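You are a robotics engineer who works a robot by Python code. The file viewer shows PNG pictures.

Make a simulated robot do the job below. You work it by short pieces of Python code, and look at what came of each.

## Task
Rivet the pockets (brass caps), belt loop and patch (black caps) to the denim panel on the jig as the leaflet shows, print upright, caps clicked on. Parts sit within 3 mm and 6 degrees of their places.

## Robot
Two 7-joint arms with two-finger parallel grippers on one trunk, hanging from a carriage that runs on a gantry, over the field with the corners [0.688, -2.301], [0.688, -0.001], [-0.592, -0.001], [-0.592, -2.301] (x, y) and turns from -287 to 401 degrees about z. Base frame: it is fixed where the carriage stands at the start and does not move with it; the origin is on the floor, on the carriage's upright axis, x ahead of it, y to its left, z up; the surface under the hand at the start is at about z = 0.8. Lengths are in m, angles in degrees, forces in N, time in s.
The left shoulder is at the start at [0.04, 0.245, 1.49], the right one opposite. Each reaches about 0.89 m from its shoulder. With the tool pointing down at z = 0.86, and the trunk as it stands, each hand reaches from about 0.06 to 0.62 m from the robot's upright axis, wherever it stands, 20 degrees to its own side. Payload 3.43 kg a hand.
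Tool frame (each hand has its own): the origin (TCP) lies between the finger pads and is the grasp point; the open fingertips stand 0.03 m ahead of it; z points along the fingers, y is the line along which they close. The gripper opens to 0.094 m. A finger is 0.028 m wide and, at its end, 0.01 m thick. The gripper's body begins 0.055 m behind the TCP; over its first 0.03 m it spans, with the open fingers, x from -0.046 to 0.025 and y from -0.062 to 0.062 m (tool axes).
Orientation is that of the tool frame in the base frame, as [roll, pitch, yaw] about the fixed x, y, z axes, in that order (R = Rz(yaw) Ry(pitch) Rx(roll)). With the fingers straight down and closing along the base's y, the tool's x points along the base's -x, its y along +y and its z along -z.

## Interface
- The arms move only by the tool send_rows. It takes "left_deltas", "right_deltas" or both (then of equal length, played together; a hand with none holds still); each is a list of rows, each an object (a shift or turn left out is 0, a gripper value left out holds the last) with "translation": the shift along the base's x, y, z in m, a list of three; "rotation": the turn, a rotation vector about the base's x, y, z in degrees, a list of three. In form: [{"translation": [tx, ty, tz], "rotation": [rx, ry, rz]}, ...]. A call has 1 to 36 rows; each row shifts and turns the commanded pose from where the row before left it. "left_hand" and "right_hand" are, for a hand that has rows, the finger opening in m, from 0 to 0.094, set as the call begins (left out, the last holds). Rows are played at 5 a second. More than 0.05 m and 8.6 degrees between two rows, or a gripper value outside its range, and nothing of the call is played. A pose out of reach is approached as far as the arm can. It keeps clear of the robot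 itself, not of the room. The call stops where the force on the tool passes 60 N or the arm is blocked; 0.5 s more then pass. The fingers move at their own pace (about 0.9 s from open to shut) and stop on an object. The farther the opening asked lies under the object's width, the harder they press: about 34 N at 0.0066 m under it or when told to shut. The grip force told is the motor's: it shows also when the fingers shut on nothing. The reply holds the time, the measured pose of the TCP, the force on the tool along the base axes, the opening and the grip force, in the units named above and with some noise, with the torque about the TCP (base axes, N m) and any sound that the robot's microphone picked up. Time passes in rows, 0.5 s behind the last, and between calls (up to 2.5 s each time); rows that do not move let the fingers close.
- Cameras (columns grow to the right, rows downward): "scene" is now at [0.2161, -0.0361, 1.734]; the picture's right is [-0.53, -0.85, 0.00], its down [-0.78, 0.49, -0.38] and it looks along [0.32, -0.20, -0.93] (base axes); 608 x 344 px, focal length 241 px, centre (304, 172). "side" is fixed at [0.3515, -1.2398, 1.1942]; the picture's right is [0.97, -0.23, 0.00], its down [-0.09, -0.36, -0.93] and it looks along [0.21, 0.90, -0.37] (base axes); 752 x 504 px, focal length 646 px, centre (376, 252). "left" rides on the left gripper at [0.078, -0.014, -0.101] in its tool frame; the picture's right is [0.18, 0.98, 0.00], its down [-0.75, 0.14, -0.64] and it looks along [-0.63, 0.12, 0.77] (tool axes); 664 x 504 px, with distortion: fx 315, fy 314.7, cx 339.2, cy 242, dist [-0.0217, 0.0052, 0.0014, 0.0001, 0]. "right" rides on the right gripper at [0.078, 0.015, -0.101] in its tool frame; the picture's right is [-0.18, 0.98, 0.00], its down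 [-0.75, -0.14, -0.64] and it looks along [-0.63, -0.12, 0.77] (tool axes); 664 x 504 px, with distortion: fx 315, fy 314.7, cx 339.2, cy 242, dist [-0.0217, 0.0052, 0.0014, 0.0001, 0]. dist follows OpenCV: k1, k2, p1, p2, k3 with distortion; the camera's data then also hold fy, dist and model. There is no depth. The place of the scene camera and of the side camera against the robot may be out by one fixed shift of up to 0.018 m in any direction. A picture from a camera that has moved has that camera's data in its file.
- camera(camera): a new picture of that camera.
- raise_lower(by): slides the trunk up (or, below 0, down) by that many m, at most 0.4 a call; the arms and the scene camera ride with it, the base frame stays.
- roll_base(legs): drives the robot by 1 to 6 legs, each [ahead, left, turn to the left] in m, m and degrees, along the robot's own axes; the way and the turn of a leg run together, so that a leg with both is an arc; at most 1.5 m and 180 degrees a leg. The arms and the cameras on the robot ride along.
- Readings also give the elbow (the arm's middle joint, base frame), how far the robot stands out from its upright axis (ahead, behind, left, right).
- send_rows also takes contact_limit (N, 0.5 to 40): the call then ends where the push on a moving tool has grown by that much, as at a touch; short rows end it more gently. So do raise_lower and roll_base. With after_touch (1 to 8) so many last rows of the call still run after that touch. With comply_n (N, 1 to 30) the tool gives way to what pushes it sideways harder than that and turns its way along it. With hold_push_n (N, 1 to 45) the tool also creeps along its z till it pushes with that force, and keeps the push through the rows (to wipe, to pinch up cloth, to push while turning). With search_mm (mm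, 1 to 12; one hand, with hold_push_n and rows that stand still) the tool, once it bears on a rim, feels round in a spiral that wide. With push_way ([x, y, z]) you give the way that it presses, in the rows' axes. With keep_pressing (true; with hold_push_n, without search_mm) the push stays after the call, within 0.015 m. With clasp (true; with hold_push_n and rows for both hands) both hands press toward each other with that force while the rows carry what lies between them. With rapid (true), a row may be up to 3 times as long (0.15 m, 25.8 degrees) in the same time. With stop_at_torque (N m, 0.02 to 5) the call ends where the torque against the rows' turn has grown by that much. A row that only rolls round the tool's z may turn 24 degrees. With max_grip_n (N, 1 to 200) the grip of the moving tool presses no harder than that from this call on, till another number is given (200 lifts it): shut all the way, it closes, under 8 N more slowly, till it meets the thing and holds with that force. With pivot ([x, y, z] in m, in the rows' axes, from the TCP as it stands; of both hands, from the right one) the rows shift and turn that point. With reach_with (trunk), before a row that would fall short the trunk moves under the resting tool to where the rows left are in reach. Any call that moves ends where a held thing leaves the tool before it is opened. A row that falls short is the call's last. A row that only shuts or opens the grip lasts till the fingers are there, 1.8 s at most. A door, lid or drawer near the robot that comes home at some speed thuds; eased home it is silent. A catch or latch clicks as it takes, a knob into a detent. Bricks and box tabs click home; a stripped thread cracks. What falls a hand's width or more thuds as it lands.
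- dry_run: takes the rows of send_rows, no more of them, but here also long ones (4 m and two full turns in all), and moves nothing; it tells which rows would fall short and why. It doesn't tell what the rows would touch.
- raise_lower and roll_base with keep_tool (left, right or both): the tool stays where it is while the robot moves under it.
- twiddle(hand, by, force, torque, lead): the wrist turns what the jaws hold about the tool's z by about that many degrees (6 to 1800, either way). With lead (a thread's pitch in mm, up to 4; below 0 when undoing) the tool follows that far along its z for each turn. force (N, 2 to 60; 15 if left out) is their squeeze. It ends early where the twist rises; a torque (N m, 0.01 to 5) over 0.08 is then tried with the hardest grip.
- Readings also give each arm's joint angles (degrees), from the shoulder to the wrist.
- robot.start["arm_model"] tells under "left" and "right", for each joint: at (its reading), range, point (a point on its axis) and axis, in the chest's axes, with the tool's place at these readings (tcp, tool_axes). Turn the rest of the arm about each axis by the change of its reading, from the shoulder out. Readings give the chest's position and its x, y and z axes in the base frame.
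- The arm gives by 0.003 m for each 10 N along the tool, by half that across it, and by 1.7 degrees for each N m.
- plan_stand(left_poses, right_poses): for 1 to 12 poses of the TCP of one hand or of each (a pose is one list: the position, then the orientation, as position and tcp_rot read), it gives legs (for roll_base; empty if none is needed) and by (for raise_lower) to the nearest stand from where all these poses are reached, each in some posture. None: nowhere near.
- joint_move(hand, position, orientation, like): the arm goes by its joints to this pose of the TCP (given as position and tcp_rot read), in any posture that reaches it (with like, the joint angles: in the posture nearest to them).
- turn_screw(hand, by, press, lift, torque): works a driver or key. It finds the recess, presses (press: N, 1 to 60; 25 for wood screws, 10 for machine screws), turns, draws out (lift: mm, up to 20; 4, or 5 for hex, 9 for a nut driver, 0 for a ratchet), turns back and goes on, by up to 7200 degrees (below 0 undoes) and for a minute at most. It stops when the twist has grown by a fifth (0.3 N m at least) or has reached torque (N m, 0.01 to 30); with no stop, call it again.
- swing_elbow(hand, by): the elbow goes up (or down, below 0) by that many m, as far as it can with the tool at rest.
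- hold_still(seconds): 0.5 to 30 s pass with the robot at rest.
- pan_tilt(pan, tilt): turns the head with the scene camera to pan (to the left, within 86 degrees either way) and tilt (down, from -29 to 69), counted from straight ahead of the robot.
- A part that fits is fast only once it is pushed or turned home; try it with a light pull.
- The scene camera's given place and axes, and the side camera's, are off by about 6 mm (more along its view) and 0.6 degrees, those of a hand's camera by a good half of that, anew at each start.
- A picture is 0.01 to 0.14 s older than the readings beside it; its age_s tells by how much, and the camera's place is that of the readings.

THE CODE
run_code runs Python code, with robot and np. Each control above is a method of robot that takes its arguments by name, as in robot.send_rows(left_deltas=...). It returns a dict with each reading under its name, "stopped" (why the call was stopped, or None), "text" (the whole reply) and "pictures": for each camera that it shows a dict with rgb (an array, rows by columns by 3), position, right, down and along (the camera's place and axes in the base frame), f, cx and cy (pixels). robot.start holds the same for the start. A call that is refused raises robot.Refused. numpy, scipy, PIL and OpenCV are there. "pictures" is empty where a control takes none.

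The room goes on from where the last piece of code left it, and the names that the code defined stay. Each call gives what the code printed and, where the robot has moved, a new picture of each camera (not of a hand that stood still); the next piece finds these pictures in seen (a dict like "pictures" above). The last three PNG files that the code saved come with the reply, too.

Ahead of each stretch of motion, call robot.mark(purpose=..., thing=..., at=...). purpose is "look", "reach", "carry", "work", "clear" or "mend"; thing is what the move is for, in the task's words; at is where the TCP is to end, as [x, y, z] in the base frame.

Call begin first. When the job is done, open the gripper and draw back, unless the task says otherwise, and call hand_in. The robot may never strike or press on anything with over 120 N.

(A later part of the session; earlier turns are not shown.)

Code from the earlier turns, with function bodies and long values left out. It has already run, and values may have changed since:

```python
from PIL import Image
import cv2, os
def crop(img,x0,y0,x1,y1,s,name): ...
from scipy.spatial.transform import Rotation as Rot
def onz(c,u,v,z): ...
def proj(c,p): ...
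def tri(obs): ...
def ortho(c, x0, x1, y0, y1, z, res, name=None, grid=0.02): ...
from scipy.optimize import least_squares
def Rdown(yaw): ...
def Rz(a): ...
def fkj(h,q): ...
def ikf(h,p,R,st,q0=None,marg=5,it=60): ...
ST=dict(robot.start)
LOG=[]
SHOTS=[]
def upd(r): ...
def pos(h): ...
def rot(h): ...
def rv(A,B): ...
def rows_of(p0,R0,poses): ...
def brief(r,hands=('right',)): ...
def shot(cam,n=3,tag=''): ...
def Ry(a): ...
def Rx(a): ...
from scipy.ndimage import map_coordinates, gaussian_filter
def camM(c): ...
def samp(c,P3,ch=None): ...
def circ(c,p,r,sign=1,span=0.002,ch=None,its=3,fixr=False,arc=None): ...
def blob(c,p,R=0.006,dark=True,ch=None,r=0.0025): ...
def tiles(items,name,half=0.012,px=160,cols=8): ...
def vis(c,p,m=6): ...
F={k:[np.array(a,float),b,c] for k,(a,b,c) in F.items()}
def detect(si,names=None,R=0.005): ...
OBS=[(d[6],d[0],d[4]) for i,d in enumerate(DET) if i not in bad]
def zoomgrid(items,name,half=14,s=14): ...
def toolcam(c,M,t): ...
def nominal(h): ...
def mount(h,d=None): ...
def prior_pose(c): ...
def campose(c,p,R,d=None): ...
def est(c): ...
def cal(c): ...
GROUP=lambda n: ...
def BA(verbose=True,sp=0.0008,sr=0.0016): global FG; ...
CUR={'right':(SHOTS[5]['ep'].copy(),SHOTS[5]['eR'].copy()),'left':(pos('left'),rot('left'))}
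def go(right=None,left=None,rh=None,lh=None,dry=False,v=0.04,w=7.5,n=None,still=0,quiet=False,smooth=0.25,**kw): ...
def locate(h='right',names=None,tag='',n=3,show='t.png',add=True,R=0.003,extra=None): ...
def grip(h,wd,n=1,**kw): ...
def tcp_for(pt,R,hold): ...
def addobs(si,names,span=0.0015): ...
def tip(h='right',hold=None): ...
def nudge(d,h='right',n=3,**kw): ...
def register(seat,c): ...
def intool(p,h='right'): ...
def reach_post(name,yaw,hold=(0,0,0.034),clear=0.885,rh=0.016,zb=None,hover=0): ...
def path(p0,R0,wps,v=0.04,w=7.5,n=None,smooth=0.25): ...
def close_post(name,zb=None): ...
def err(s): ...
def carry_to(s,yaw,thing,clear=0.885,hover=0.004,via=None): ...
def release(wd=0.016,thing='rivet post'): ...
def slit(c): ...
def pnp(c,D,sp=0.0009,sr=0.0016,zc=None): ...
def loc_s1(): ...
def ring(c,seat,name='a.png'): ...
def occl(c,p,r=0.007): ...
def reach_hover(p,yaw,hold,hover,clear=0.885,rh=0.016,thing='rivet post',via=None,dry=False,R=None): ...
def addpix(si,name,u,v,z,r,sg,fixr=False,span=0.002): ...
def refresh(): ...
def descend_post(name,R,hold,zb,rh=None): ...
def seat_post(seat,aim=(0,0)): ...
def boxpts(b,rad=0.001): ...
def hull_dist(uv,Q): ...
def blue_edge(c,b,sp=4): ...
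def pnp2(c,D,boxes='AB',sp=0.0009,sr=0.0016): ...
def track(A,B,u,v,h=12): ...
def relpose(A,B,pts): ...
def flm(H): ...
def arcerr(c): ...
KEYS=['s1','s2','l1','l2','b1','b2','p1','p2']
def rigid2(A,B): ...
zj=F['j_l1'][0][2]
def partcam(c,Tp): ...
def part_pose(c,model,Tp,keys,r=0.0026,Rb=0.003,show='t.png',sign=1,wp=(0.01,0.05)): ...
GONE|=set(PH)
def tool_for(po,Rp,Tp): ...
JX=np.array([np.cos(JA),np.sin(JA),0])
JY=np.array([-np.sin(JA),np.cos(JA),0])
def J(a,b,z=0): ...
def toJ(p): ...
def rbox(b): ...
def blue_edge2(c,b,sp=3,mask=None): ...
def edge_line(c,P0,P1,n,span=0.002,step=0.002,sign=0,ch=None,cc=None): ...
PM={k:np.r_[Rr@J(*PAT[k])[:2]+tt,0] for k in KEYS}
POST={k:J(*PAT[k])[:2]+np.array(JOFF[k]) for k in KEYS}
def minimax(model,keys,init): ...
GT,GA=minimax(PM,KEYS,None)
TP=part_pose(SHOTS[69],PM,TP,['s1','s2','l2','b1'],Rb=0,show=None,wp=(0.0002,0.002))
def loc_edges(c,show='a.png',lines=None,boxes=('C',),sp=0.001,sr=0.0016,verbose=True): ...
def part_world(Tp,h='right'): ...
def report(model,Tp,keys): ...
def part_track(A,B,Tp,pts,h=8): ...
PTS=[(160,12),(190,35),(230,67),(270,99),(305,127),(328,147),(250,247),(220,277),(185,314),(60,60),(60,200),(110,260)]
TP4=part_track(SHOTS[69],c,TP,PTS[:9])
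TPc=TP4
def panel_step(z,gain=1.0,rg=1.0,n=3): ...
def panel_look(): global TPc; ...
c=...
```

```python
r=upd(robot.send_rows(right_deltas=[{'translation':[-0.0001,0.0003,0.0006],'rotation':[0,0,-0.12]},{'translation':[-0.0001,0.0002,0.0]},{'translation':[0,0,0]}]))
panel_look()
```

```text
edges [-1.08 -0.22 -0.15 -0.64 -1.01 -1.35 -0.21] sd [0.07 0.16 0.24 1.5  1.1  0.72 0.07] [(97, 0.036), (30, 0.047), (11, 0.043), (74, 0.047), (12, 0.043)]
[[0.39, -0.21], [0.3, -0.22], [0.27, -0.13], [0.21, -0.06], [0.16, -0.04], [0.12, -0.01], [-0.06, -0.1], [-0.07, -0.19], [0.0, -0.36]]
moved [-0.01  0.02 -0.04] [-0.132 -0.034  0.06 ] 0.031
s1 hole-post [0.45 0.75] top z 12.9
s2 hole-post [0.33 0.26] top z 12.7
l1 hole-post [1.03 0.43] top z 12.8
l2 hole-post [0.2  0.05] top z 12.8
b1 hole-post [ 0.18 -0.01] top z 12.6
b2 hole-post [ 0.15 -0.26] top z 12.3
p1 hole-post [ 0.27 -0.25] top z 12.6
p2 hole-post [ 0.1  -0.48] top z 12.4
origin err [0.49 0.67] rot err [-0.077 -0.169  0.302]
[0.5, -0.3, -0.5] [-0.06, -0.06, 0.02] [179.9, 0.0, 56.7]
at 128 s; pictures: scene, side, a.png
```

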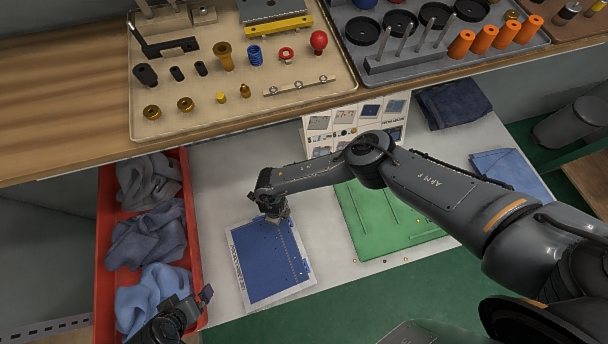

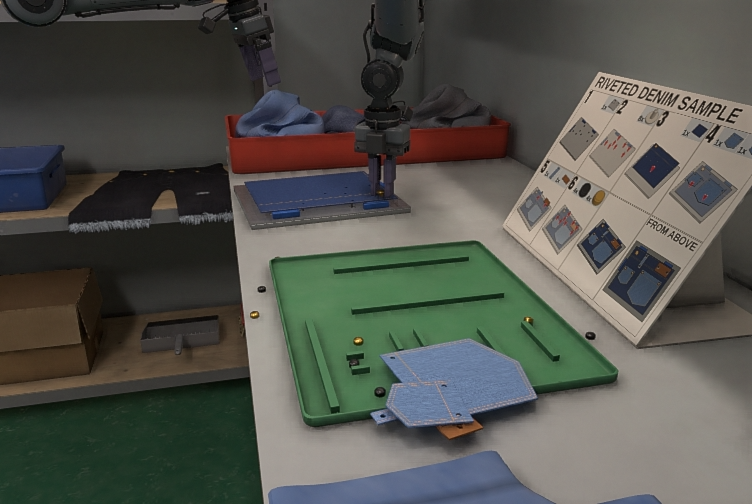

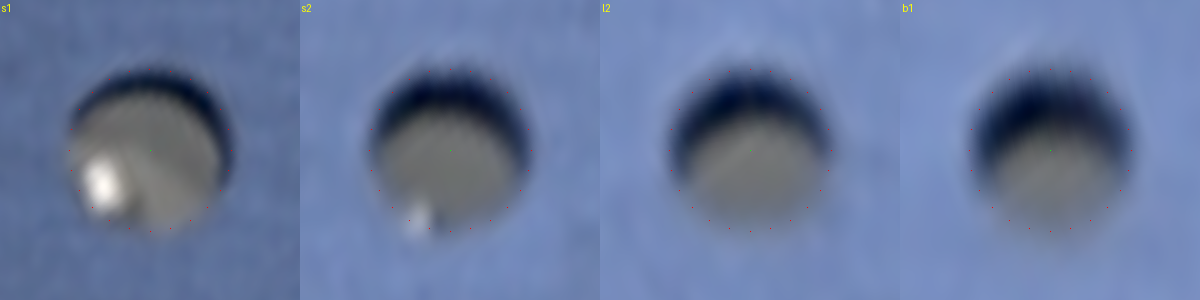

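```python
def glint(c,uv,R=4):
    g=c['rgb'].astype(float).mean(2);u,v=int(round(uv[0])),int(round(uv[1]));P_=gaussian_filter(g,0.7)[v-R:v+R+1,u-R:u+R+1];j,i=np.unravel_index(P_.argmax(),P_.shape);u,v=u-R+i,v-R+j
    Y,X=np.mgrid[v-2:v+3,u-2:u+3];W=g[v-2:v+3,u-2:u+3];W=np.clip(W-(W.min()*0.5+W.max()*0.5),0,None);return np.array([(X*W).sum(),(Y*W).sum()])/W.sum(),g[v,u]
GL=[];its=[]
for i,ks in {15:['l2'],18:['l2'],20:['l2'],46:['p2','b2'],48:['p2','b2'],51:['p2','b2','p1'],55:['l2','s2','s1','b2'],57:['l2','s2','s1','b2'],58:['l2','s1','b2','b1'],62:['l2','s2','s1','b1'],64:['l2','s2','s1','b1'],65:['l2','s2','s1','l1'],71:['l2','l1']}.items():
    cc=cal(SHOTS[i])
    for k in ks:
        uv0=proj(cc,np.r_[POST[k],zj+0.008])[0];uv,b=glint(cc,uv0,2);GL.append((i,k,uv));its.append((cc['rgb'],uv0[0],uv0[1],[uv]))
def glpos(cpos,xy,hc,r,l):
    C0=np.r_[xy,zj+hc];v=cpos-C0;v/=np.linalg.norm(v);L=np.r_[l,1.];L/=np.linalg.norm(L);h=v+L;return C0+r*h/np.linalg.norm(h)
def f(x):
    x=x*1e-3;out=[]
    for i,k,uv in GL:
        cc=cal(SHOTS[i]);j=KEYS.index(k);out.append((proj(cc,glpos(cc['position'],POST[k]+x[4+2*j:6+2*j],x[0],x[1],x[2:4]))[0]-uv)/0.2)
    return np.r_[np.concatenate(out),x[4:]/0.0002,(x[1]-0.0018)/0.0003]
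s=least_squares(f,np.r_[6.7,1.8,1,1,np.zeros(16)+0.01],loss='soft_l1');print(np.round(s.x[:4],2),{k:np.round(s.x[4+2*j:6+2*j],2).tolist() for j,k in enumerate(KEYS)})
print([(i,k,np.round(s.fun[2*j:2*j+2]*0.2,1).tolist()) for j,(i,k,uv) in enumerate(GL)])
GLP=s.x*1e-3
pts=[(455,183,zj),(310,85,zj+0.008),(332,277,zj+0.01),(622,356,0.808),(650,305,0.81)]
relpose(SHOTS[73],SHOTS[74],pts);relpose(SHOTS[73],SHOTS[72],pts)
```

```text
[   7.19    1.82 -263.39 -119.25] {'s1': [0.06, 0.34], 's2': [-0.03, 0.12], 'l1': [-0.13, 0.02], 'l2': [0.18, 0.06], 'b1': [0.08, 0.02], 'b2': [-0.01, -0.27], 'p1': [0.08, -0.25], 'p2': [0.11, -0.19]}
[(15, 'l2', [-0.1, 0.2]), (18, 'l2', [-0.1, -0.1]), (20, 'l2', [0.0, -0.2]), (46, 'p2', [-0.0, -0.2]), (46, 'b2', [0.2, -0.2]), (48, 'p2', [0.0, -0.0]), (48, 'b2', [0.0, 0.2]), (51, 'p2', [0.0, 0.3]), (51, 'b2', [0.0, -0.0]), (51, 'p1', [0.1, 0.0]), (55, 'l2', [-0.2, 0.0]), (55, 's2', [0.0, -0.1]), (55, 's1', [-0.1, 0.1]), (55, 'b2', [-0.2, -0.0]), (57, 'l2', [-0.0, -0.0]), (57, 's2', [0.1, -0.1]), (57, 's1', [-0.0, -0.0]), (57, 'b2', [-0.3, 0.0]), (58, 'l2', [-0.2, 0.1]), (58, 's1', [-0.1, 0.1]), (58, 'b2', [0.1, -0.2]), (58, 'b1', [0.2, 0.1]), (62, 'l2', [0.2, 0.0]), (62, 's2', [0.3, 0.1]), (62, 's1', [0.1, 0.2]), (62, 'b1', [0.0, -0.2]), (64, 'l2', [-0.4, 0.0]), (64, 's2', [-0.2, -0.1]), (64, 's1', [-0.1, -0.0]), (64, 'b1', [0.1, -0.0]), (65, 'l2', [-0.2, 0.0]), (65, 's2', [-0.1, -0.1]), (65, 's1', [0.1, 0.0]), (65, 'l1', [-0.2, -0.1]), (71, 'l2', [-0.4, 0.3]), (71, 'l1', [0.0, 0.3])]
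rel [ 0.06 -0.09  0.14  0.22  0.17 -0.51] [-0.02  0.01  0.06  0.   -0.09  0.02 -0.04  0.01  0.06 -0.05]
rel [-1.61 -1.86  3.73  0.48  0.28 -8.47] [ 0.14  0.15 -0.12 -0.11  0.18 -0.07 -0.22  0.24 -0.03 -0.13]
at 128 s; pictures: none, as the robot has not moved
```

```python
for j,k in enumerate(KEYS): POST[k]=POST[k]+GLP[4+2*j:6+2*j]
GT,GA=minimax(PM,KEYS,None)
def gl3(cpos,k): return glpos(cpos,POST[k],GLP[0],GLP[1],GLP[2:4])
def loc_eg(c,gk=('s1',),sp=0.0015,sr=0.0016):
    p0,R0=prior_pose(c)
    lines=[('far',(0.1055,-0.028),(0.1055,0.068),0,-1),('top',(0.073,-0.033),(0.102,-0.033),1,0),('top',(-0.002,-0.033),(0.008,-0.033),1,0)]
    K=np.array([[c['f'],0,c['cx']],[0,c['fy'],c['cy']],[0,0,1.]])
    for it in range(2):
        cc=cal(c);LU=[]
        for nm,a,b,ax,sg in lines:
            Q,g=edge_line(c,J(*a),J(*b),(JX,JY)[ax],0.0025 if it==0 else 0.001,0.001,sg);LU.append((cv2.undistortPoints(proj(cc,Q).reshape(-1,1,2),K,np.array(c['dist'],float)).reshape(-1,2),ax,a[ax],nm))
        G=[(k,glint(c,proj(cc,gl3(cc['position'],k))[0],3)[0]) for k in gk]
        def parts(x):
            x=x*1e-3;k=campose(c,p0+x[:3],Rot.from_rotvec(x[3:6]).as_matrix()@R0);out=[]
            for n,ax,val,nm in LU:
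                d=np.outer(n[:,0],k['right'])+np.outer(n[:,1],k['down'])+k['along'];X=k['position']+d*((zj-k['position'][2])/d[:,2])[:,None]
                out.append((toJ(X)[:,ax]-val-(x[6] if nm=='far' else 0))*1e3)
            return out,[proj(k,gl3(k['position'],kk))[0]-uv for kk,uv in G]
        def f(x):
            L,Gx=parts(x);rob=lambda q:q/(1+(q/0.15)**2)**0.25
            return np.concatenate([x[:3]*1e-3/sp,x[3:6]*1e-3/sr,[(x[6]+0.1)/0.25]]+[rob(q)/0.15*min(1,np.sqrt(30/len(q))) for q in L]+[g/0.25 for g in Gx])
        s=least_squares(f,np.zeros(7)+1e-2,method='lm');x=s.x*1e-3;c['ep']=p0+x[:3];c['eR']=Rot.from_rotvec(x[3:6]).as_matrix()@R0
    L,Gx=parts(s.x);sd=np.sqrt(np.diag(np.linalg.inv(s.jac.T@s.jac)))
    print('edges',np.round(s.x,2),'sd',np.round(sd,2),[round(float(np.median(abs(q))),3) for q in L],np.round(Gx,2).tolist());CUR['right']=(c['ep'].copy(),c['eR'].copy())
for i in(73,74): loc_eg(SHOTS[i]);report(PM,TPc,KEYS)
cc=cal(SHOTS[74]);zoomgrid([(cc['rgb'],*proj(cc,gl3(cc['position'],k))[0],[proj(cc,gl3(cc['position'],k))[0]]) for k in('s1','s2','l2')],'a.png',half=10,s=20)
```

```text
goal [ 0.62631267 -0.09133368] -174.83133868913524 [0.28 0.29 0.6  0.47 0.29 0.37 0.37 0.59]
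edges [-0.57 -0.04  0.19 -0.87  0.27 -2.14  0.25] sd [0.13 0.11 0.11 1.52 1.14 0.73 0.12] [0.03, 0.045, 0.051] [[0.04, -0.13]]
s1 hole-post [0.9  0.87] top z 13.2
s2 hole-post [0.87 0.63] top z 13.1
l1 hole-post [1.62 0.9 ] top z 13.2
l2 hole-post [0.51 0.48] top z 13.1
b1 hole-post [0.59 0.48] top z 13.1
b2 hole-post [0.65 0.58] top z 12.9
p1 hole-post [0.65 0.53] top z 13.1
p2 hole-post [0.44 0.28] top z 13.0
origin err [0.97 1.06] rot err [-0.092 -0.092  0.215]
edges [-0.57  0.06  0.18 -0.83  0.3  -2.24  0.21] sd [0.13 0.11 0.11 1.52 1.14 0.73 0.12] [0.028, 0.046, 0.026] [[0.04, -0.12]]
s1 hole-post [0.92 0.69] top z 13.2
s2 hole-post [0.89 0.47] top z 13.1
l1 hole-post [1.61 0.74] top z 13.3
l2 hole-post [0.51 0.32] top z 13.2
b1 hole-post [0.6  0.33] top z 13.1
b2 hole-post [0.65 0.48] top z 12.9
p1 hole-post [0.63 0.41] top z 13.1
p2 hole-post [0.43 0.17] top z 13.0
origin err [0.96 0.87] rot err [-0.088 -0.095  0.193]
at 128 s; pictures: a.png
```

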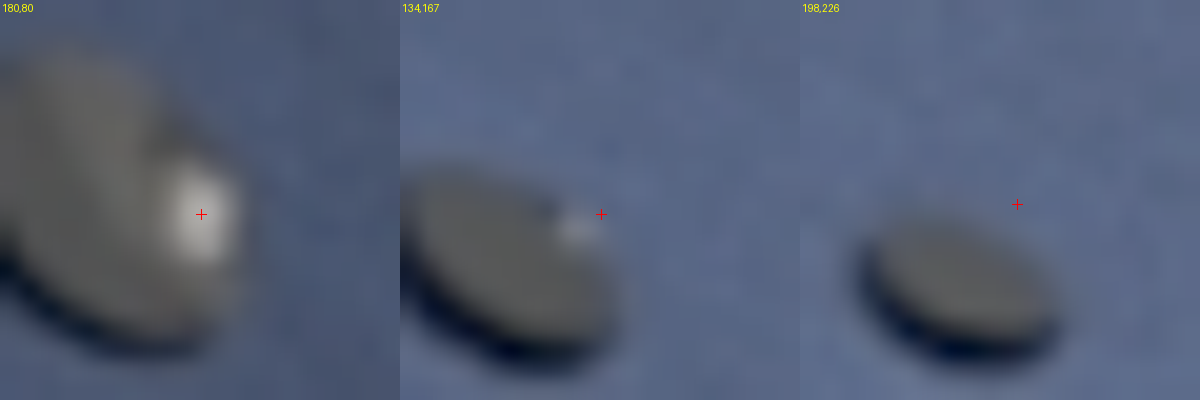

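```python
def panel_look(gk=('s1',)):
    global TPc
    c=shot('right',6,'panel');c['ep'],c['eR']=CUR['right'];loc_eg(c,gk);TPc=part_track(SHOTS[69],c,TP,PTS[:9]);report(PM,TPc,KEYS);print(ST['right_wrist_force'],ST['right_wrist_torque'],ST['right_tcp_rot'])
    pc=partcam(c,TPc);g=dict(pc);g['rgb']=(255*np.clip(c['rgb']/160.,0,1)**0.7).astype(np.uint8)
    tiles([(g,PM[k],0.0027,k) for k in('s1','s2','l2','b1')],'a.png',half=0.005,px=300,cols=4);return c
nudge([-0.0008,-0.0004,-0.0013],n=2,quiet=True)
c=panel_look(('s1','s2'))
```

```text
edges [-0.21 -0.1   0.37  0.36  2.11 -1.46  0.22] sd [0.13 0.1  0.09 1.42 1.06 0.67 0.12] [0.011, 0.01, 0.047] [[0.43, -0.29], [-0.35, 0.34]]
[[0.4, -0.23], [0.32, -0.23], [0.28, -0.13], [0.22, -0.07], [0.17, -0.04], [0.13, -0.02], [-0.06, -0.11], [-0.07, -0.2], [-0.0, -0.37]]
moved [-0.01  0.02 -0.04] [-0.131 -0.03   0.064] 0.031
s1 hole-post [0.31 0.78] top z 13.4
s2 hole-post [0.28 0.61] top z 13.4
l1 hole-post [0.9  0.89] top z 13.3
l2 hole-post [-0.14  0.48] top z 13.3
b1 hole-post [-0.05  0.52] top z 13.3
b2 hole-post [-0.    0.78] top z 13.2
p1 hole-post [-0.07  0.65] top z 13.2
p2 hole-post [-0.28  0.47] top z 13.2
origin err [0.27 0.96] rot err [ 0.054 -0.042  0.135]
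[0.4, -0.4, -0.6] [-0.04, -0.06, 0.01] [179.9, 0.0, 56.7]
at 128 s; pictures: scene, side, a.png
```

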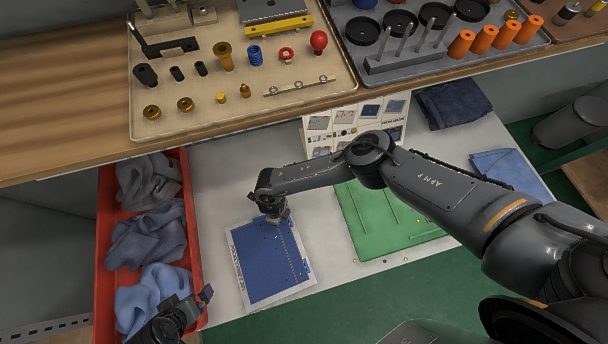

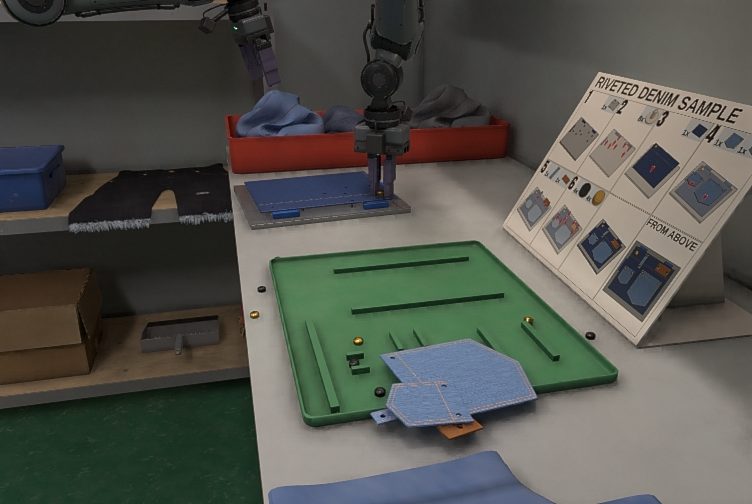

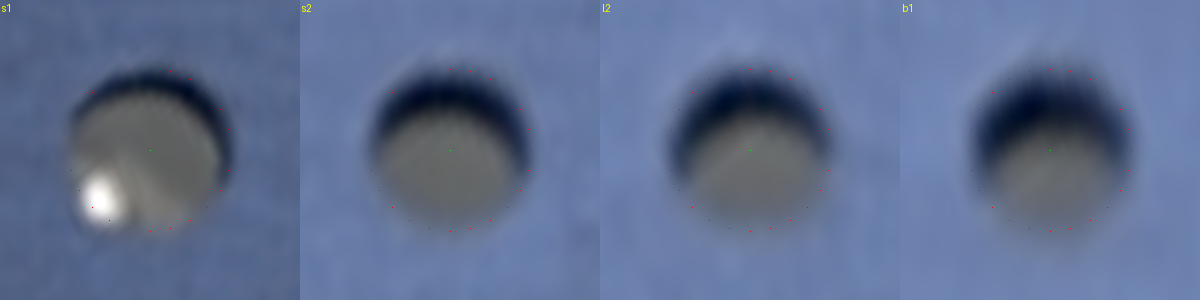

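```python
loc_eg(c,('s1',));report(PM,TPc,KEYS);relpose(SHOTS[74],c,pts)
for L in LOG[-4:]: print(L['right_position'],L['right_joint angles'],L['chest position'])
```

```text
edges [-0.2  -0.09  0.22 -1.02  1.06 -0.95  0.29] sd [0.13 0.11 0.11 1.52 1.13 0.72 0.12] [0.008, 0.005, 0.029] [[0.05, -0.16]]
s1 hole-post [0.32 0.74] top z 13.2
s2 hole-post [0.29 0.55] top z 13.1
l1 hole-post [0.96 0.82] top z 13.1
l2 hole-post [-0.1   0.41] top z 13.1
b1 hole-post [-0.02  0.44] top z 13.0
b2 hole-post [0.03 0.64] top z 12.8
p1 hole-post [-0.01  0.54] top z 12.9
p2 hole-post [-0.21  0.33] top z 12.8
origin err [0.32 0.93] rot err [-0.025 -0.101  0.164]
rel [-0.73 -0.03 -0.47 -0.86 -1.25  0.17] [-0.18  0.22 -0.24 -0.15  0.61 -0.09 -0.28  0.07  0.18  0.03]
[0.6293, -0.0864, 0.8604] [55.7, 7.4, -107.2, 60.3, -54.3, -19.2, -78.6] [0.2162, -0.1532, 1.4881]
[0.6311, -0.0848, 0.8548] [55.4, 6.5, -107.6, 58.5, -53.8, -18.6, -79.7] [0.2162, -0.1532, 1.4881]
[0.6311, -0.0851, 0.8549] [55.4, 6.5, -107.6, 58.5, -53.8, -18.6, -79.7] [0.2161, -0.1532, 1.4881]
[0.63, -0.0843, 0.8552] [55.4, 6.5, -107.6, 58.6, -53.8, -18.7, -79.6] [0.2161, -0.1532, 1.4881]
at 128 s; pictures: none, as the robot has not moved
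```

```python
rows=[{'translation':[-0.0002,-0.0003,-0.0008]},{'translation':[-0.00015,-0.00025,-0.0008]}]+[{'translation':[0,0,-0.0008]}]*2
r=upd(robot.send_rows(right_deltas=rows,contact_limit=3));brief(r);CUR['right']=(CUR['right'][0]+[-0.0003,-0.0005,-0.003],CUR['right'][1])
c=panel_look(('s1',))
```

```text
right t 129.2 p [0.63, -0.0855, 0.852] rot [179.9, 0.0, 56.7] F [-0.2, -0.3, -0.5] w 0.0164 g 33.4 q [55.0, 6.1, -107.8, 57.6, -53.3, -18.4, -80.1]
edges [-0.7   0.4  -0.22 -0.84  0.66 -1.72  0.21] sd [0.13 0.1  0.11 1.52 1.11 0.72 0.12] [0.024, 0.008, 0.048] [[0.04, -0.12]]
[[0.43, -0.26], [0.35, -0.25], [0.31, -0.14], [0.24, -0.07], [0.16, -0.06], [0.14, -0.02], [-0.06, -0.12], [-0.08, -0.22], [-0.02, -0.4]]
moved [-0.01  0.02 -0.03] [-0.132 -0.029  0.072] 0.031
s1 hole-post [0.43 0.85] top z 9.3
s2 hole-post [0.4  0.66] top z 9.2
l1 hole-post [1.07 0.93] top z 9.4
l2 hole-post [0.   0.52] top z 9.3
b1 hole-post [0.09 0.54] top z 9.2
b2 hole-post [0.14 0.73] top z 9.0
p1 hole-post [0.1  0.64] top z 9.2
p2 hole-post [-0.1   0.43] top z 9.1
origin err [0.43 1.04] rot err [-0.114 -0.125  0.168]
[-0.2, -0.3, -0.5] [-0.03, -0.08, 0.0] [179.9, 0.0, 56.7]
at 129 s; pictures: scene, right, side, a.png
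```

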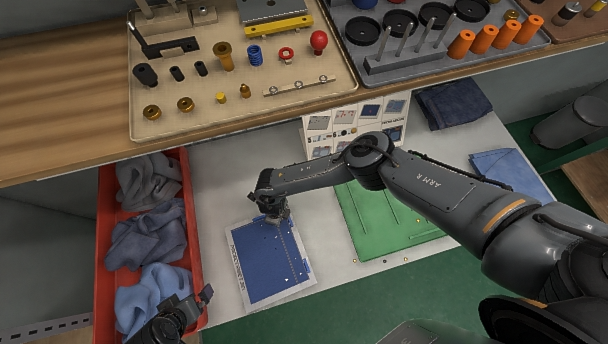

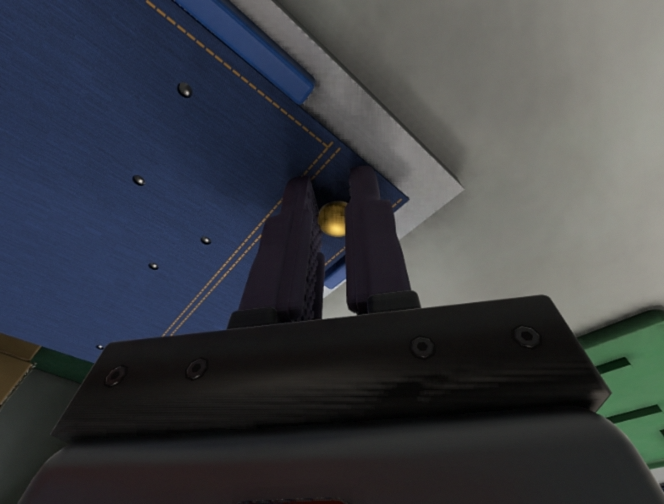

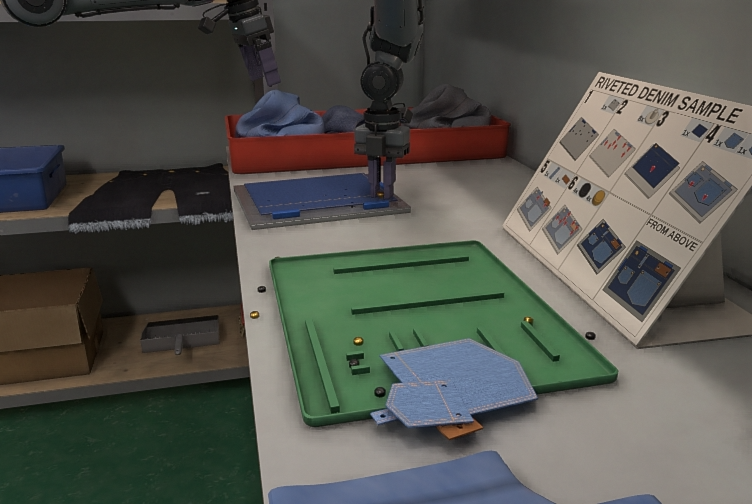

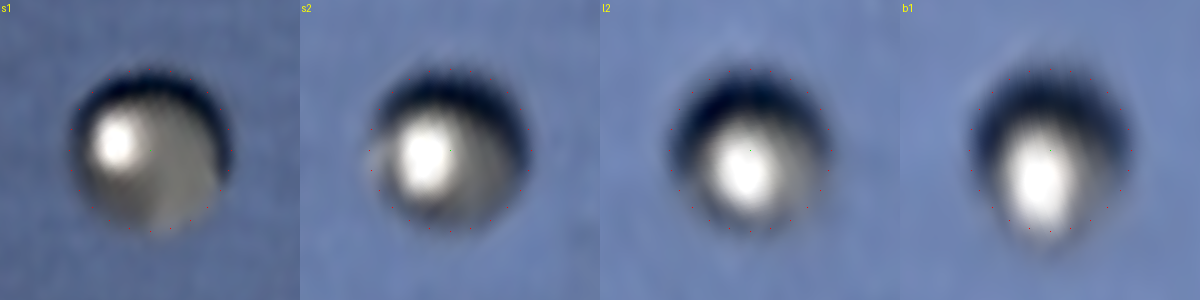

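```python
rows=[{'translation':[-0.0002,-0.0003,-0.0008]},{'translation':[-0.0001,-0.0002,-0.001]}]+[{'translation':[0,0,-0.0012]}]*7
r=upd(robot.send_rows(right_deltas=rows,contact_limit=4));brief(r);CUR['right']=(CUR['right'][0]+[0,0,pos('right')[2]-0.852],CUR['right'][1])
c=panel_look(('s1','s2','l2','b1'))
sd_=shot('side',6,'panel down');crop(sd_['rgb'],225,150,425,240,7,'b.png')
```

```text
right t 131.5 p [0.6286, -0.0856, 0.8442] rot [180.0, 0.0, 56.7] F [-0.6, 0.0, -0.6] w 0.0164 g 33.5 q [54.3, 5.6, -108.2, 56.1, -52.4, -18.0, -80.9]
STOPPED stopped in row 9 (right hand): the force on the tool changed by as much as was asked; the commanded pose now lies on the row's line, as far along as the tool got
edges [-0.46  0.16  0.32 -0.13 -0.92 -1.61  0.43] sd [0.12 0.07 0.08 1.29 0.87 0.6  0.11] [0.033, 0.001, 0.04] [[-0.1, -0.05], [-0.37, -0.08], [0.55, -0.17], [0.15, 0.09]]
[[0.42, -0.31], [0.36, -0.28], [0.33, -0.14], [0.28, -0.06], [0.18, -0.06], [0.17, -0.02], [-0.08, -0.16], [-0.11, -0.29], [-0.08, -0.46]]
moved [-0.02  0.01  0.  ] [-0.107  0.013  0.093] 0.031
s1 hole-post [-0.41 -0.28] top z 2.2
s2 hole-post [-0.44 -0.5 ] top z 2.2
l1 hole-post [ 0.29 -0.23] top z 2.1
l2 hole-post [-0.81 -0.65] top z 2.1
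b1 hole-post [-0.73 -0.64] top z 2.1
b2 hole-post [-0.67 -0.51] top z 1.9
p1 hole-post [-0.68 -0.57] top z 2.0
p2 hole-post [-0.89 -0.81] top z 1.9
origin err [-0.36 -0.09] rot err [ 0.013 -0.088  0.199]
[-0.6, 0.0, -0.6] [-0.09, -0.07, 0.0] [180.0, 0.0, 56.7]
at 132 s; pictures: scene, right, side, a.png, b.png
```

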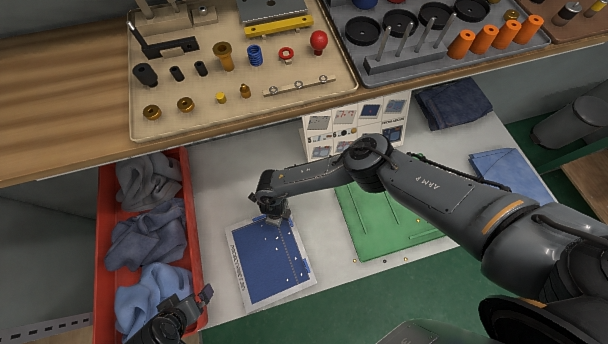

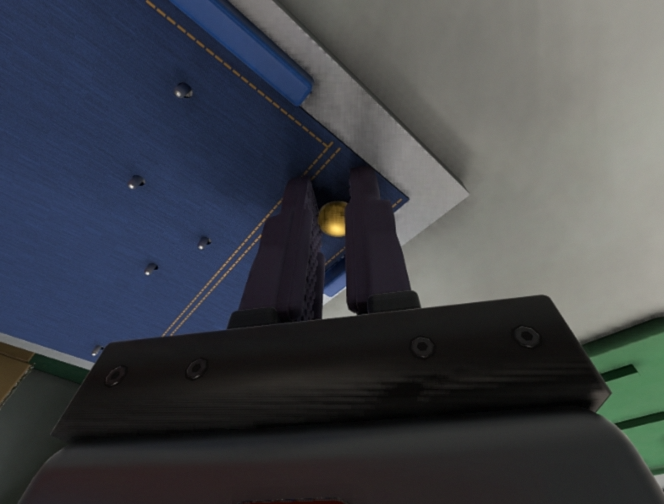

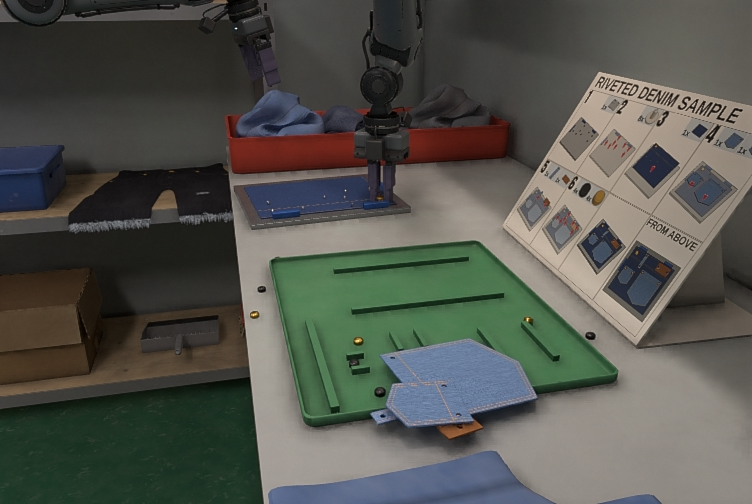

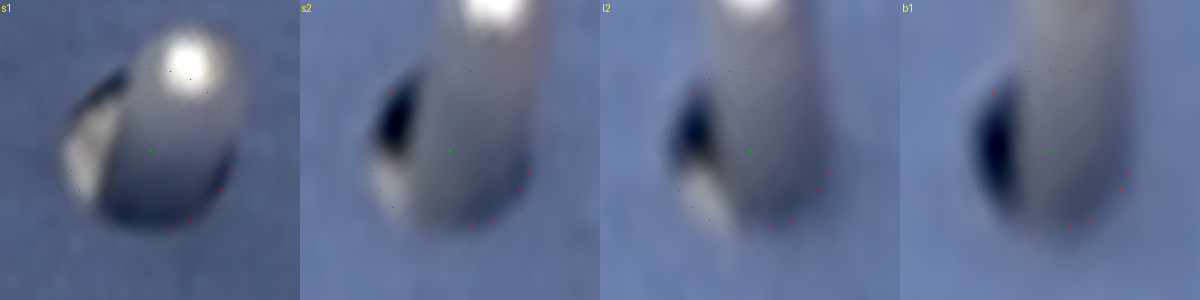

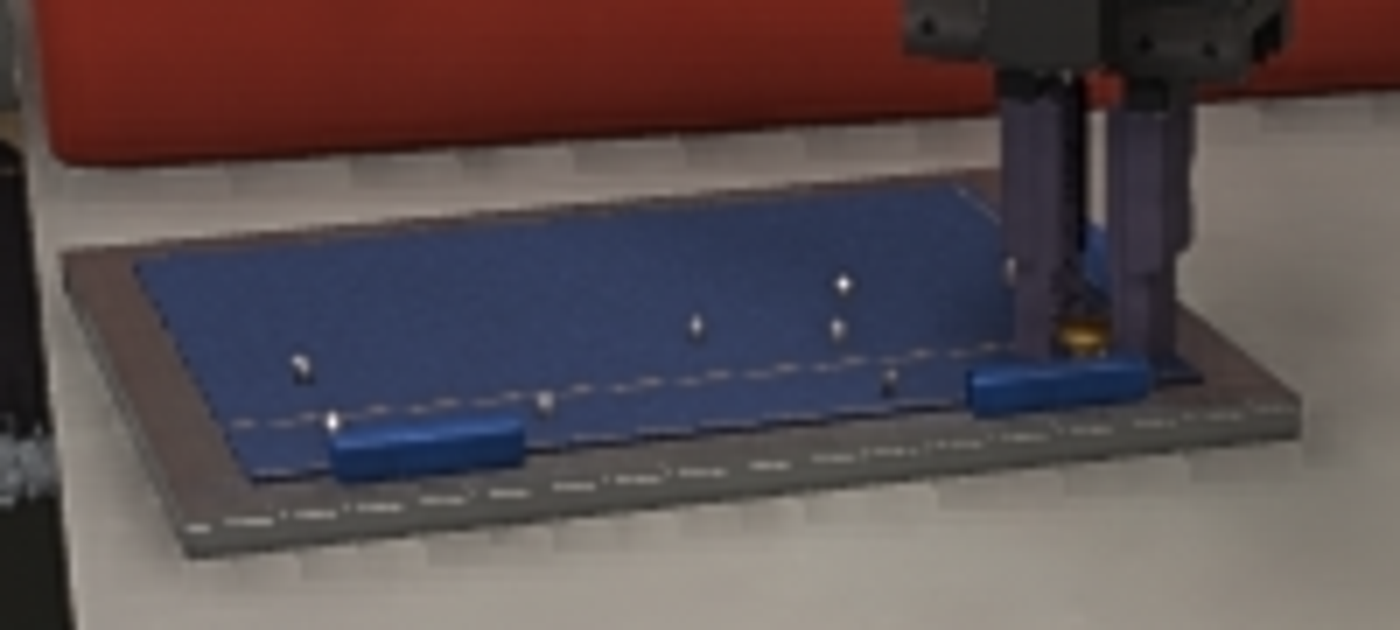

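```python
release(0.023,'denim panel');c=shot('right',4,'panel released');c['ep'],c['eR']=CUR['right'];loc_eg(c,('s1','s2','l2','b1'))
ims=[ortho(cal(SHOTS[i]),0.44,0.66,-0.82,-0.61,0.8195,0.0003,f'o{i}.png',grid=0.01) for i in(52,34,59,1)]
I=Image.new('RGB',(1400,1466))
for k,i in enumerate((52,34,59,1)): I.paste(Image.open(f'o{i}.png'),((k%2)*700,(k//2)*733))
I.save('a.png')
for i in(52,34,59,1): os.remove(f'o{i}.png')
```

```text
open 0.0227 None
edges [-0.48  0.18  0.31 -0.13 -1.18 -1.21  0.43] sd [0.12 0.07 0.08 1.29 0.87 0.61 0.11] [0.045, 0.009, 0.03] [[-0.15, -0.08], [-0.46, -0.02], [0.51, -0.18], [0.35, 0.05]]
at 132 s; pictures: scene, right, side, a.png
```

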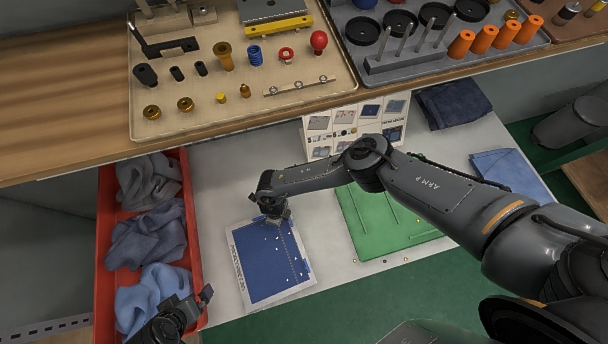

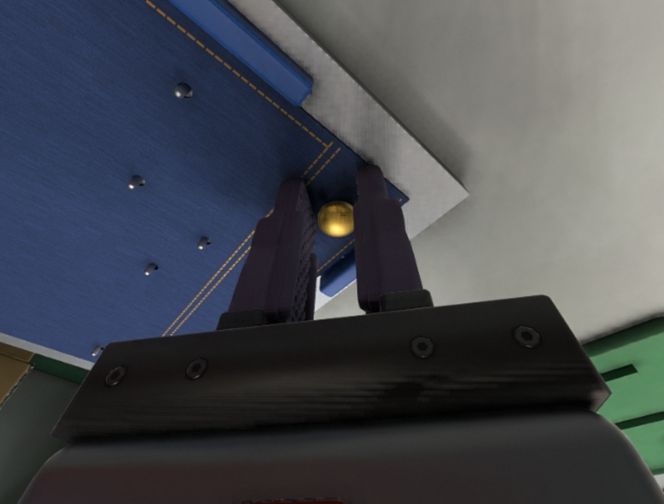

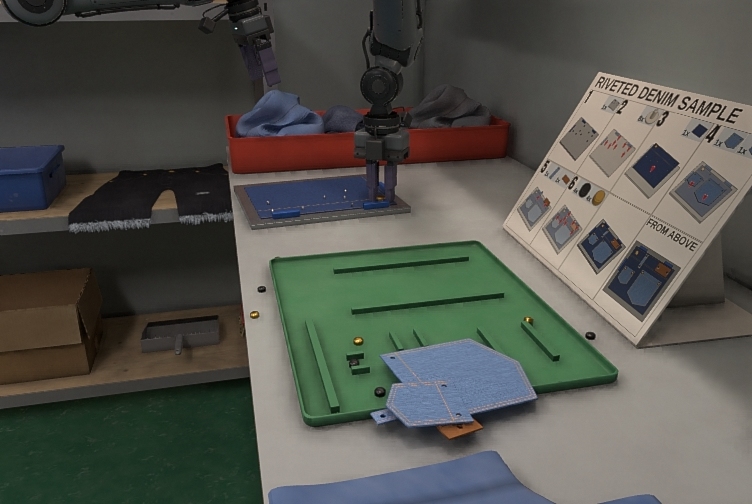

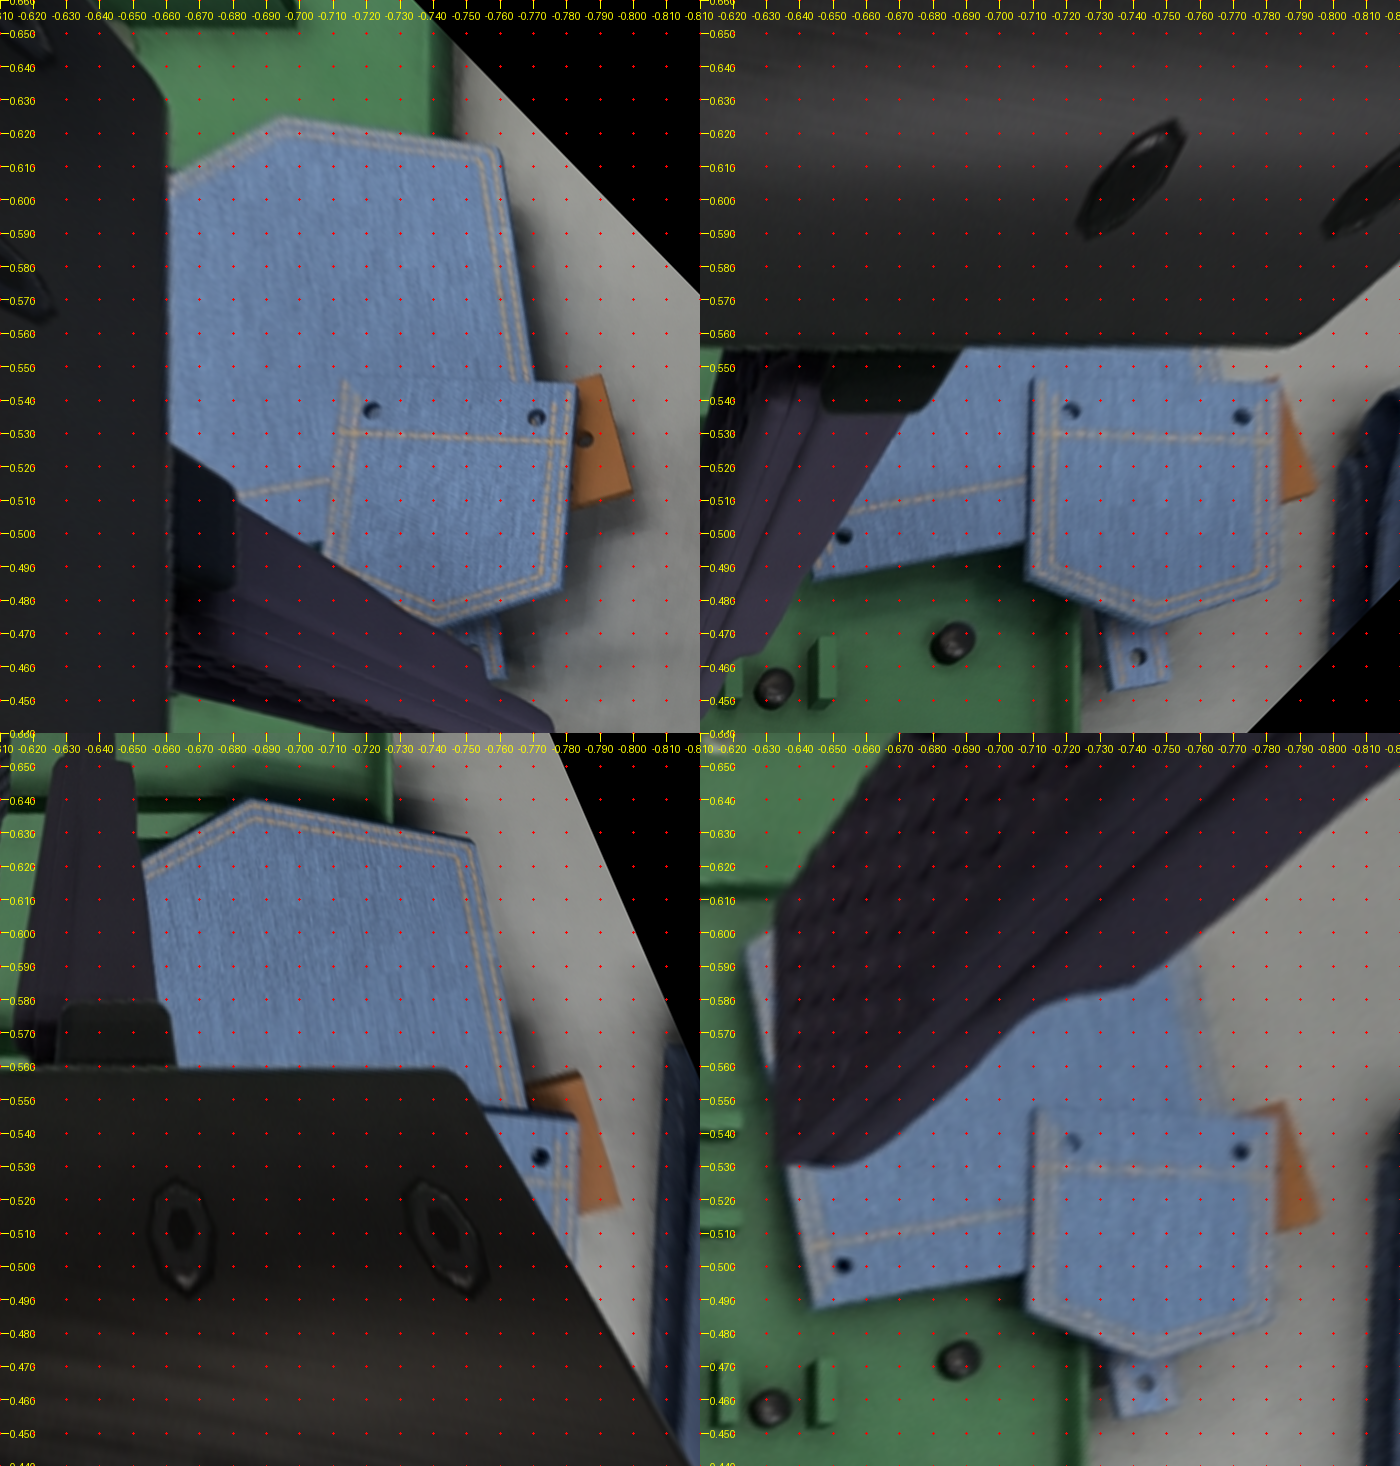

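```python
def o2(i,x,y,z=0.8195):
    cc=cal(SHOTS[i]);uv=proj(cc,[x,y,z])[0];return (cc,uv[0],uv[1])
HP={}
for n,ob in dict(
 s_tip=[(52,0.4725,-0.7405),(34,0.4725,-0.7465),(1,0.4725,-0.7455)],s_v3=[(52,0.4840,-0.7775),(34,0.4845,-0.784),(1,0.4835,-0.782)],s_v1=[(34,0.4865,-0.7085),(1,0.4865,-0.7085)],
 s_t2=[(52,0.5445,-0.7825),(59,0.545,-0.7835)],b_tip=[(52,0.625,-0.695),(59,0.6392,-0.6855)],b_v2=[(52,0.615,-0.759),(59,0.6268,-0.7515)],b_t1=[(34,0.4865,-0.644),(1,0.4875,-0.6445)],
 p_c1=[(52,0.5478,-0.7905),(59,0.5578,-0.7835),(1,0.5497,-0.7855)],p_c2=[(52,0.5128,-0.7997),(59,0.5175,-0.7967),(1,0.514,-0.7965),(34,0.5128,-0.7955)],
 l_c=[(52,0.4565,-0.7615),(34,0.4562,-0.7515),(1,0.4582,-0.7535)]).items():
    p,e_=tri([o2(*o) for o in ob]);HP[n]=p;print(n,np.round(p,4),np.round(np.array(e_)*1e3,1))
def plane(Ps):
    Ps=np.array(Ps);m=Ps.mean(0);n=np.linalg.svd(Ps-m)[2][2];n*=np.sign(n[2]);print('n',np.round(n,4),'res',np.round((Ps-m)@n*1e3,2));return m,n
sm,sn=plane([F['smh1'][0],F['smh2'][0],HP['s_tip'],HP['s_v3'],HP['s_t2']])
bm,bn=plane([F['bigh1'][0],HP['b_tip'],HP['b_v2'],HP['b_t1']])
print(F['smh1'][0],F['smh2'][0],F['bigh1'][0],F['looph1'][0])
print('big under small holes',[(F[k][0]-bm)@bn for k in('smh1','smh2')])
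```

```text
s_tip [ 0.471  -0.7429  0.8225] [0.1 0.5 0.5]
s_v3 [ 0.4822 -0.7791  0.8227] [0.  0.2 0.2]
s_v1 [ 0.4865 -0.7085  0.8195] [0. 0.]
s_t2 [ 0.5448 -0.7829  0.8195] [0.6 0.6]
b_tip [ 0.6348 -0.6879  0.8132] [0.3 0.3]
b_v2 [ 0.6226 -0.7557  0.8144] [0.1 0.1]
b_t1 [ 0.4881 -0.6452  0.8176] [0.3 0.3]
p_c1 [ 0.5518 -0.7887  0.8154] [0.2 0.6 0.5]
p_c2 [ 0.5147 -0.7987  0.8175] [0.3 0.3 0.3 0.1]
l_c [ 0.4592 -0.7581  0.8142] [0.7 0.2 0.6]
n [0.0465 0.0144 0.9988] res [ 0.02  0.22 -0.1   0.08 -0.22]
n [0.0339 0.0113 0.9994] res [ 0.11 -0.   -0.01 -0.1 ]
[ 0.53704939 -0.72143062  0.81923358] [ 0.53402293 -0.77131985  0.82028933] [ 0.5011986  -0.65427755  0.81749405] [ 0.46673034 -0.74806155  0.81396067]
big under small holes [np.float64(0.002308658587653605), np.float64(0.0026986383418142537)]
at 132 s; pictures: none, as the robot has not moved
```

```python
def frame(n,u):
    n=np.array(n,float);n/=np.linalg.norm(n);u=np.array(u,float);u=u-n*(u@n);u/=np.linalg.norm(u);return np.stack([u,np.cross(n,u),n],1)
# part frame: origin between the holes on the top face, x toward the top edge, z up
d=F['smh1'][0]-F['smh2'][0];SR=frame(sn,np.cross(d,sn));SO=(F['smh1'][0]+F['smh2'][0])/2
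for k in('s_tip','s_v3','s_v1','s_t2'): print(k,np.round(SR.T@(HP[k]-SO)*1e3,1))
SM={'h1':np.array([0,0.025,0]),'h2':np.array([0,-0.025,0])}
Rg=SR@np.diag([1.,-1,-1])   # tool x toward the top edge, z down
HS=np.array([0.024,0,0.031-0.0022])
print(np.round(Rot.from_matrix(Rg).as_euler('xyz',degrees=True),1))
GONE|={'jp_'+k for k in KEYS}
reach_hover(SO,None,HS,0.028,clear=0.89,R=Rg,dry=True)
reach_hover(SO,None,HS,0.028,clear=0.89,R=Rg,rh=None,thing='small pocket')
GONE.discard('path1')
c=locate(tag='over small',n=5,names=['smh1','smh2','bigh1','looph1','path1'])
```

```text
s_tip [-64.7  -0.5  -0.2]
s_v3 [-51.3 -36.   -0. ]
s_v1 [-51.2  34.8  -2. ]
s_t2 [ 11.5 -35.9  -0.3]
[179.    2.6  -3.5]
22 every row is in reach
right t 137.0 p [0.5121, -0.7441, 0.8789] rot [179.4, 2.4, -3.5] F [0.2, 0.8, -0.3] w 0.0227 g 0.1 q [34.4, 81.4, -112.1, 75.4, -15.2, 7.5, -69.6]
   read-cmd [-0.8  0.4  1.3] [ 0.37 -0.23  0.01] elbow [0.4446, -0.6873, 1.4161]
loc 80 [ 0.5126 -0.7446  0.8788] vs read [-0.4 -0.  -0.3] vs cmd [-0.31 -0.12  1.21] [ 0.34 -0.1  -0.02] {'smh1': 0.24, 'smh2': 0.23, 'bigh1': 0.07, 'looph1': 2.37, 'path1': 0.68}
at 137 s; pictures: scene, right, side, t.png
```

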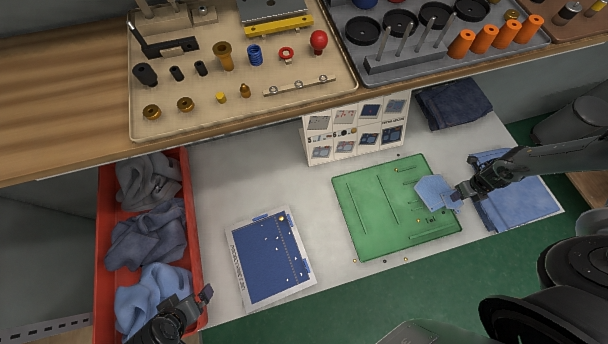

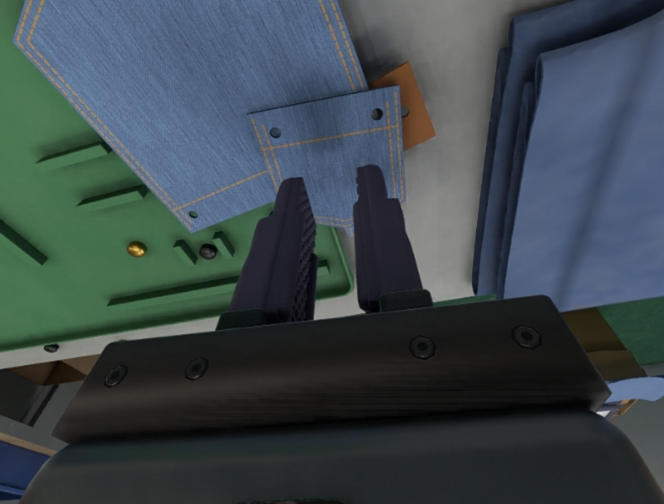

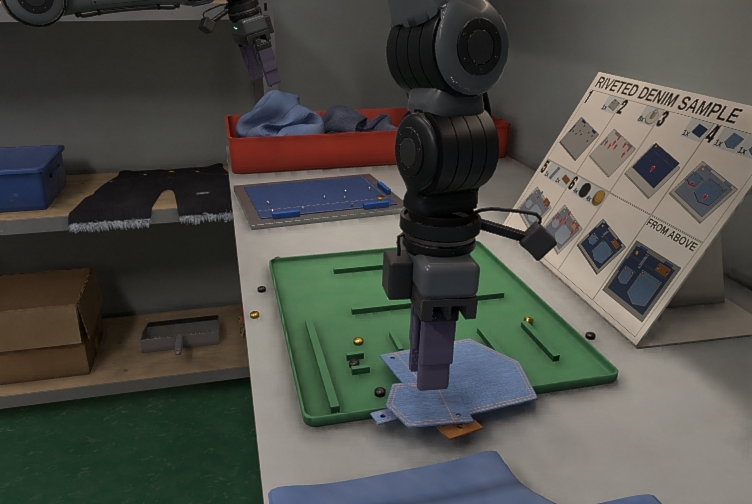

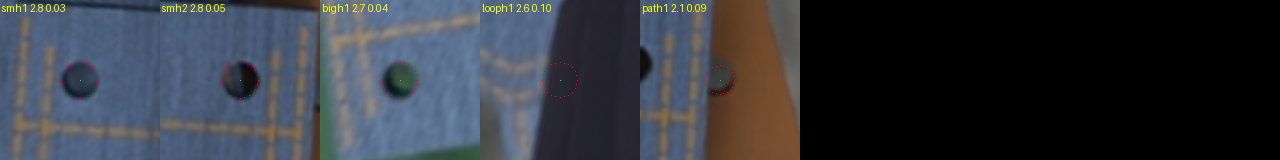

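```python
OBS[:]=[o for o in OBS if not(o[0]==80 and o[1] in('looph1','path1'))]
pnp(c,[(o[1],o[2]) for o in OBS if o[0]==80]);GONE|={'looph1','path1'}
R=CUR['right'][1];T=tcp_for(SO,R,HS)
go(right=[(T+sn*0.006,None)],rh=0.081,v=0.01,n=6)
c=locate(tag='near small',n=5,names=['smh1','smh2','bigh1'])
print('holes mid in tool',np.round(intool(SO)*1e3,2),'sides',np.round(intool(SO+SR@[-0.024,0.036,0])*1e3,2),np.round(intool(SO+SR@[-0.024,-0.036,0])*1e3,2))
```

```text
[-0.33 -0.15 -0.2  -0.21  0.08 -0.28] [-0.   -0.07 -0.    0.06  0.01  0.01]
right t 138.6 p [0.512, -0.7458, 0.8549] rot [179.3, 2.6, -3.5] F [-0.6, 0.6, -0.5] w 0.0806 g 0.1 q [33.9, 76.2, -115.9, 69.5, -11.3, 9.3, -66.7]
   read-cmd [-1.1 -1.2 -0.7] [-0.07  0.13  0.02] elbow [0.4532, -0.6749, 1.3924]
loc 81 [ 0.5122 -0.7451  0.8549] vs read [-1.3  0.4  0.1] vs cmd [-0.93 -0.55 -0.69] [0.01 0.09 0.04] {'smh1': 0.08, 'smh2': 0.11}
holes mid in tool [24.9  -0.55 34.03] sides [  0.93 -36.57  34.23] [ 0.87 35.43 33.78]
at 139 s; pictures: scene, right, side, t.png
```

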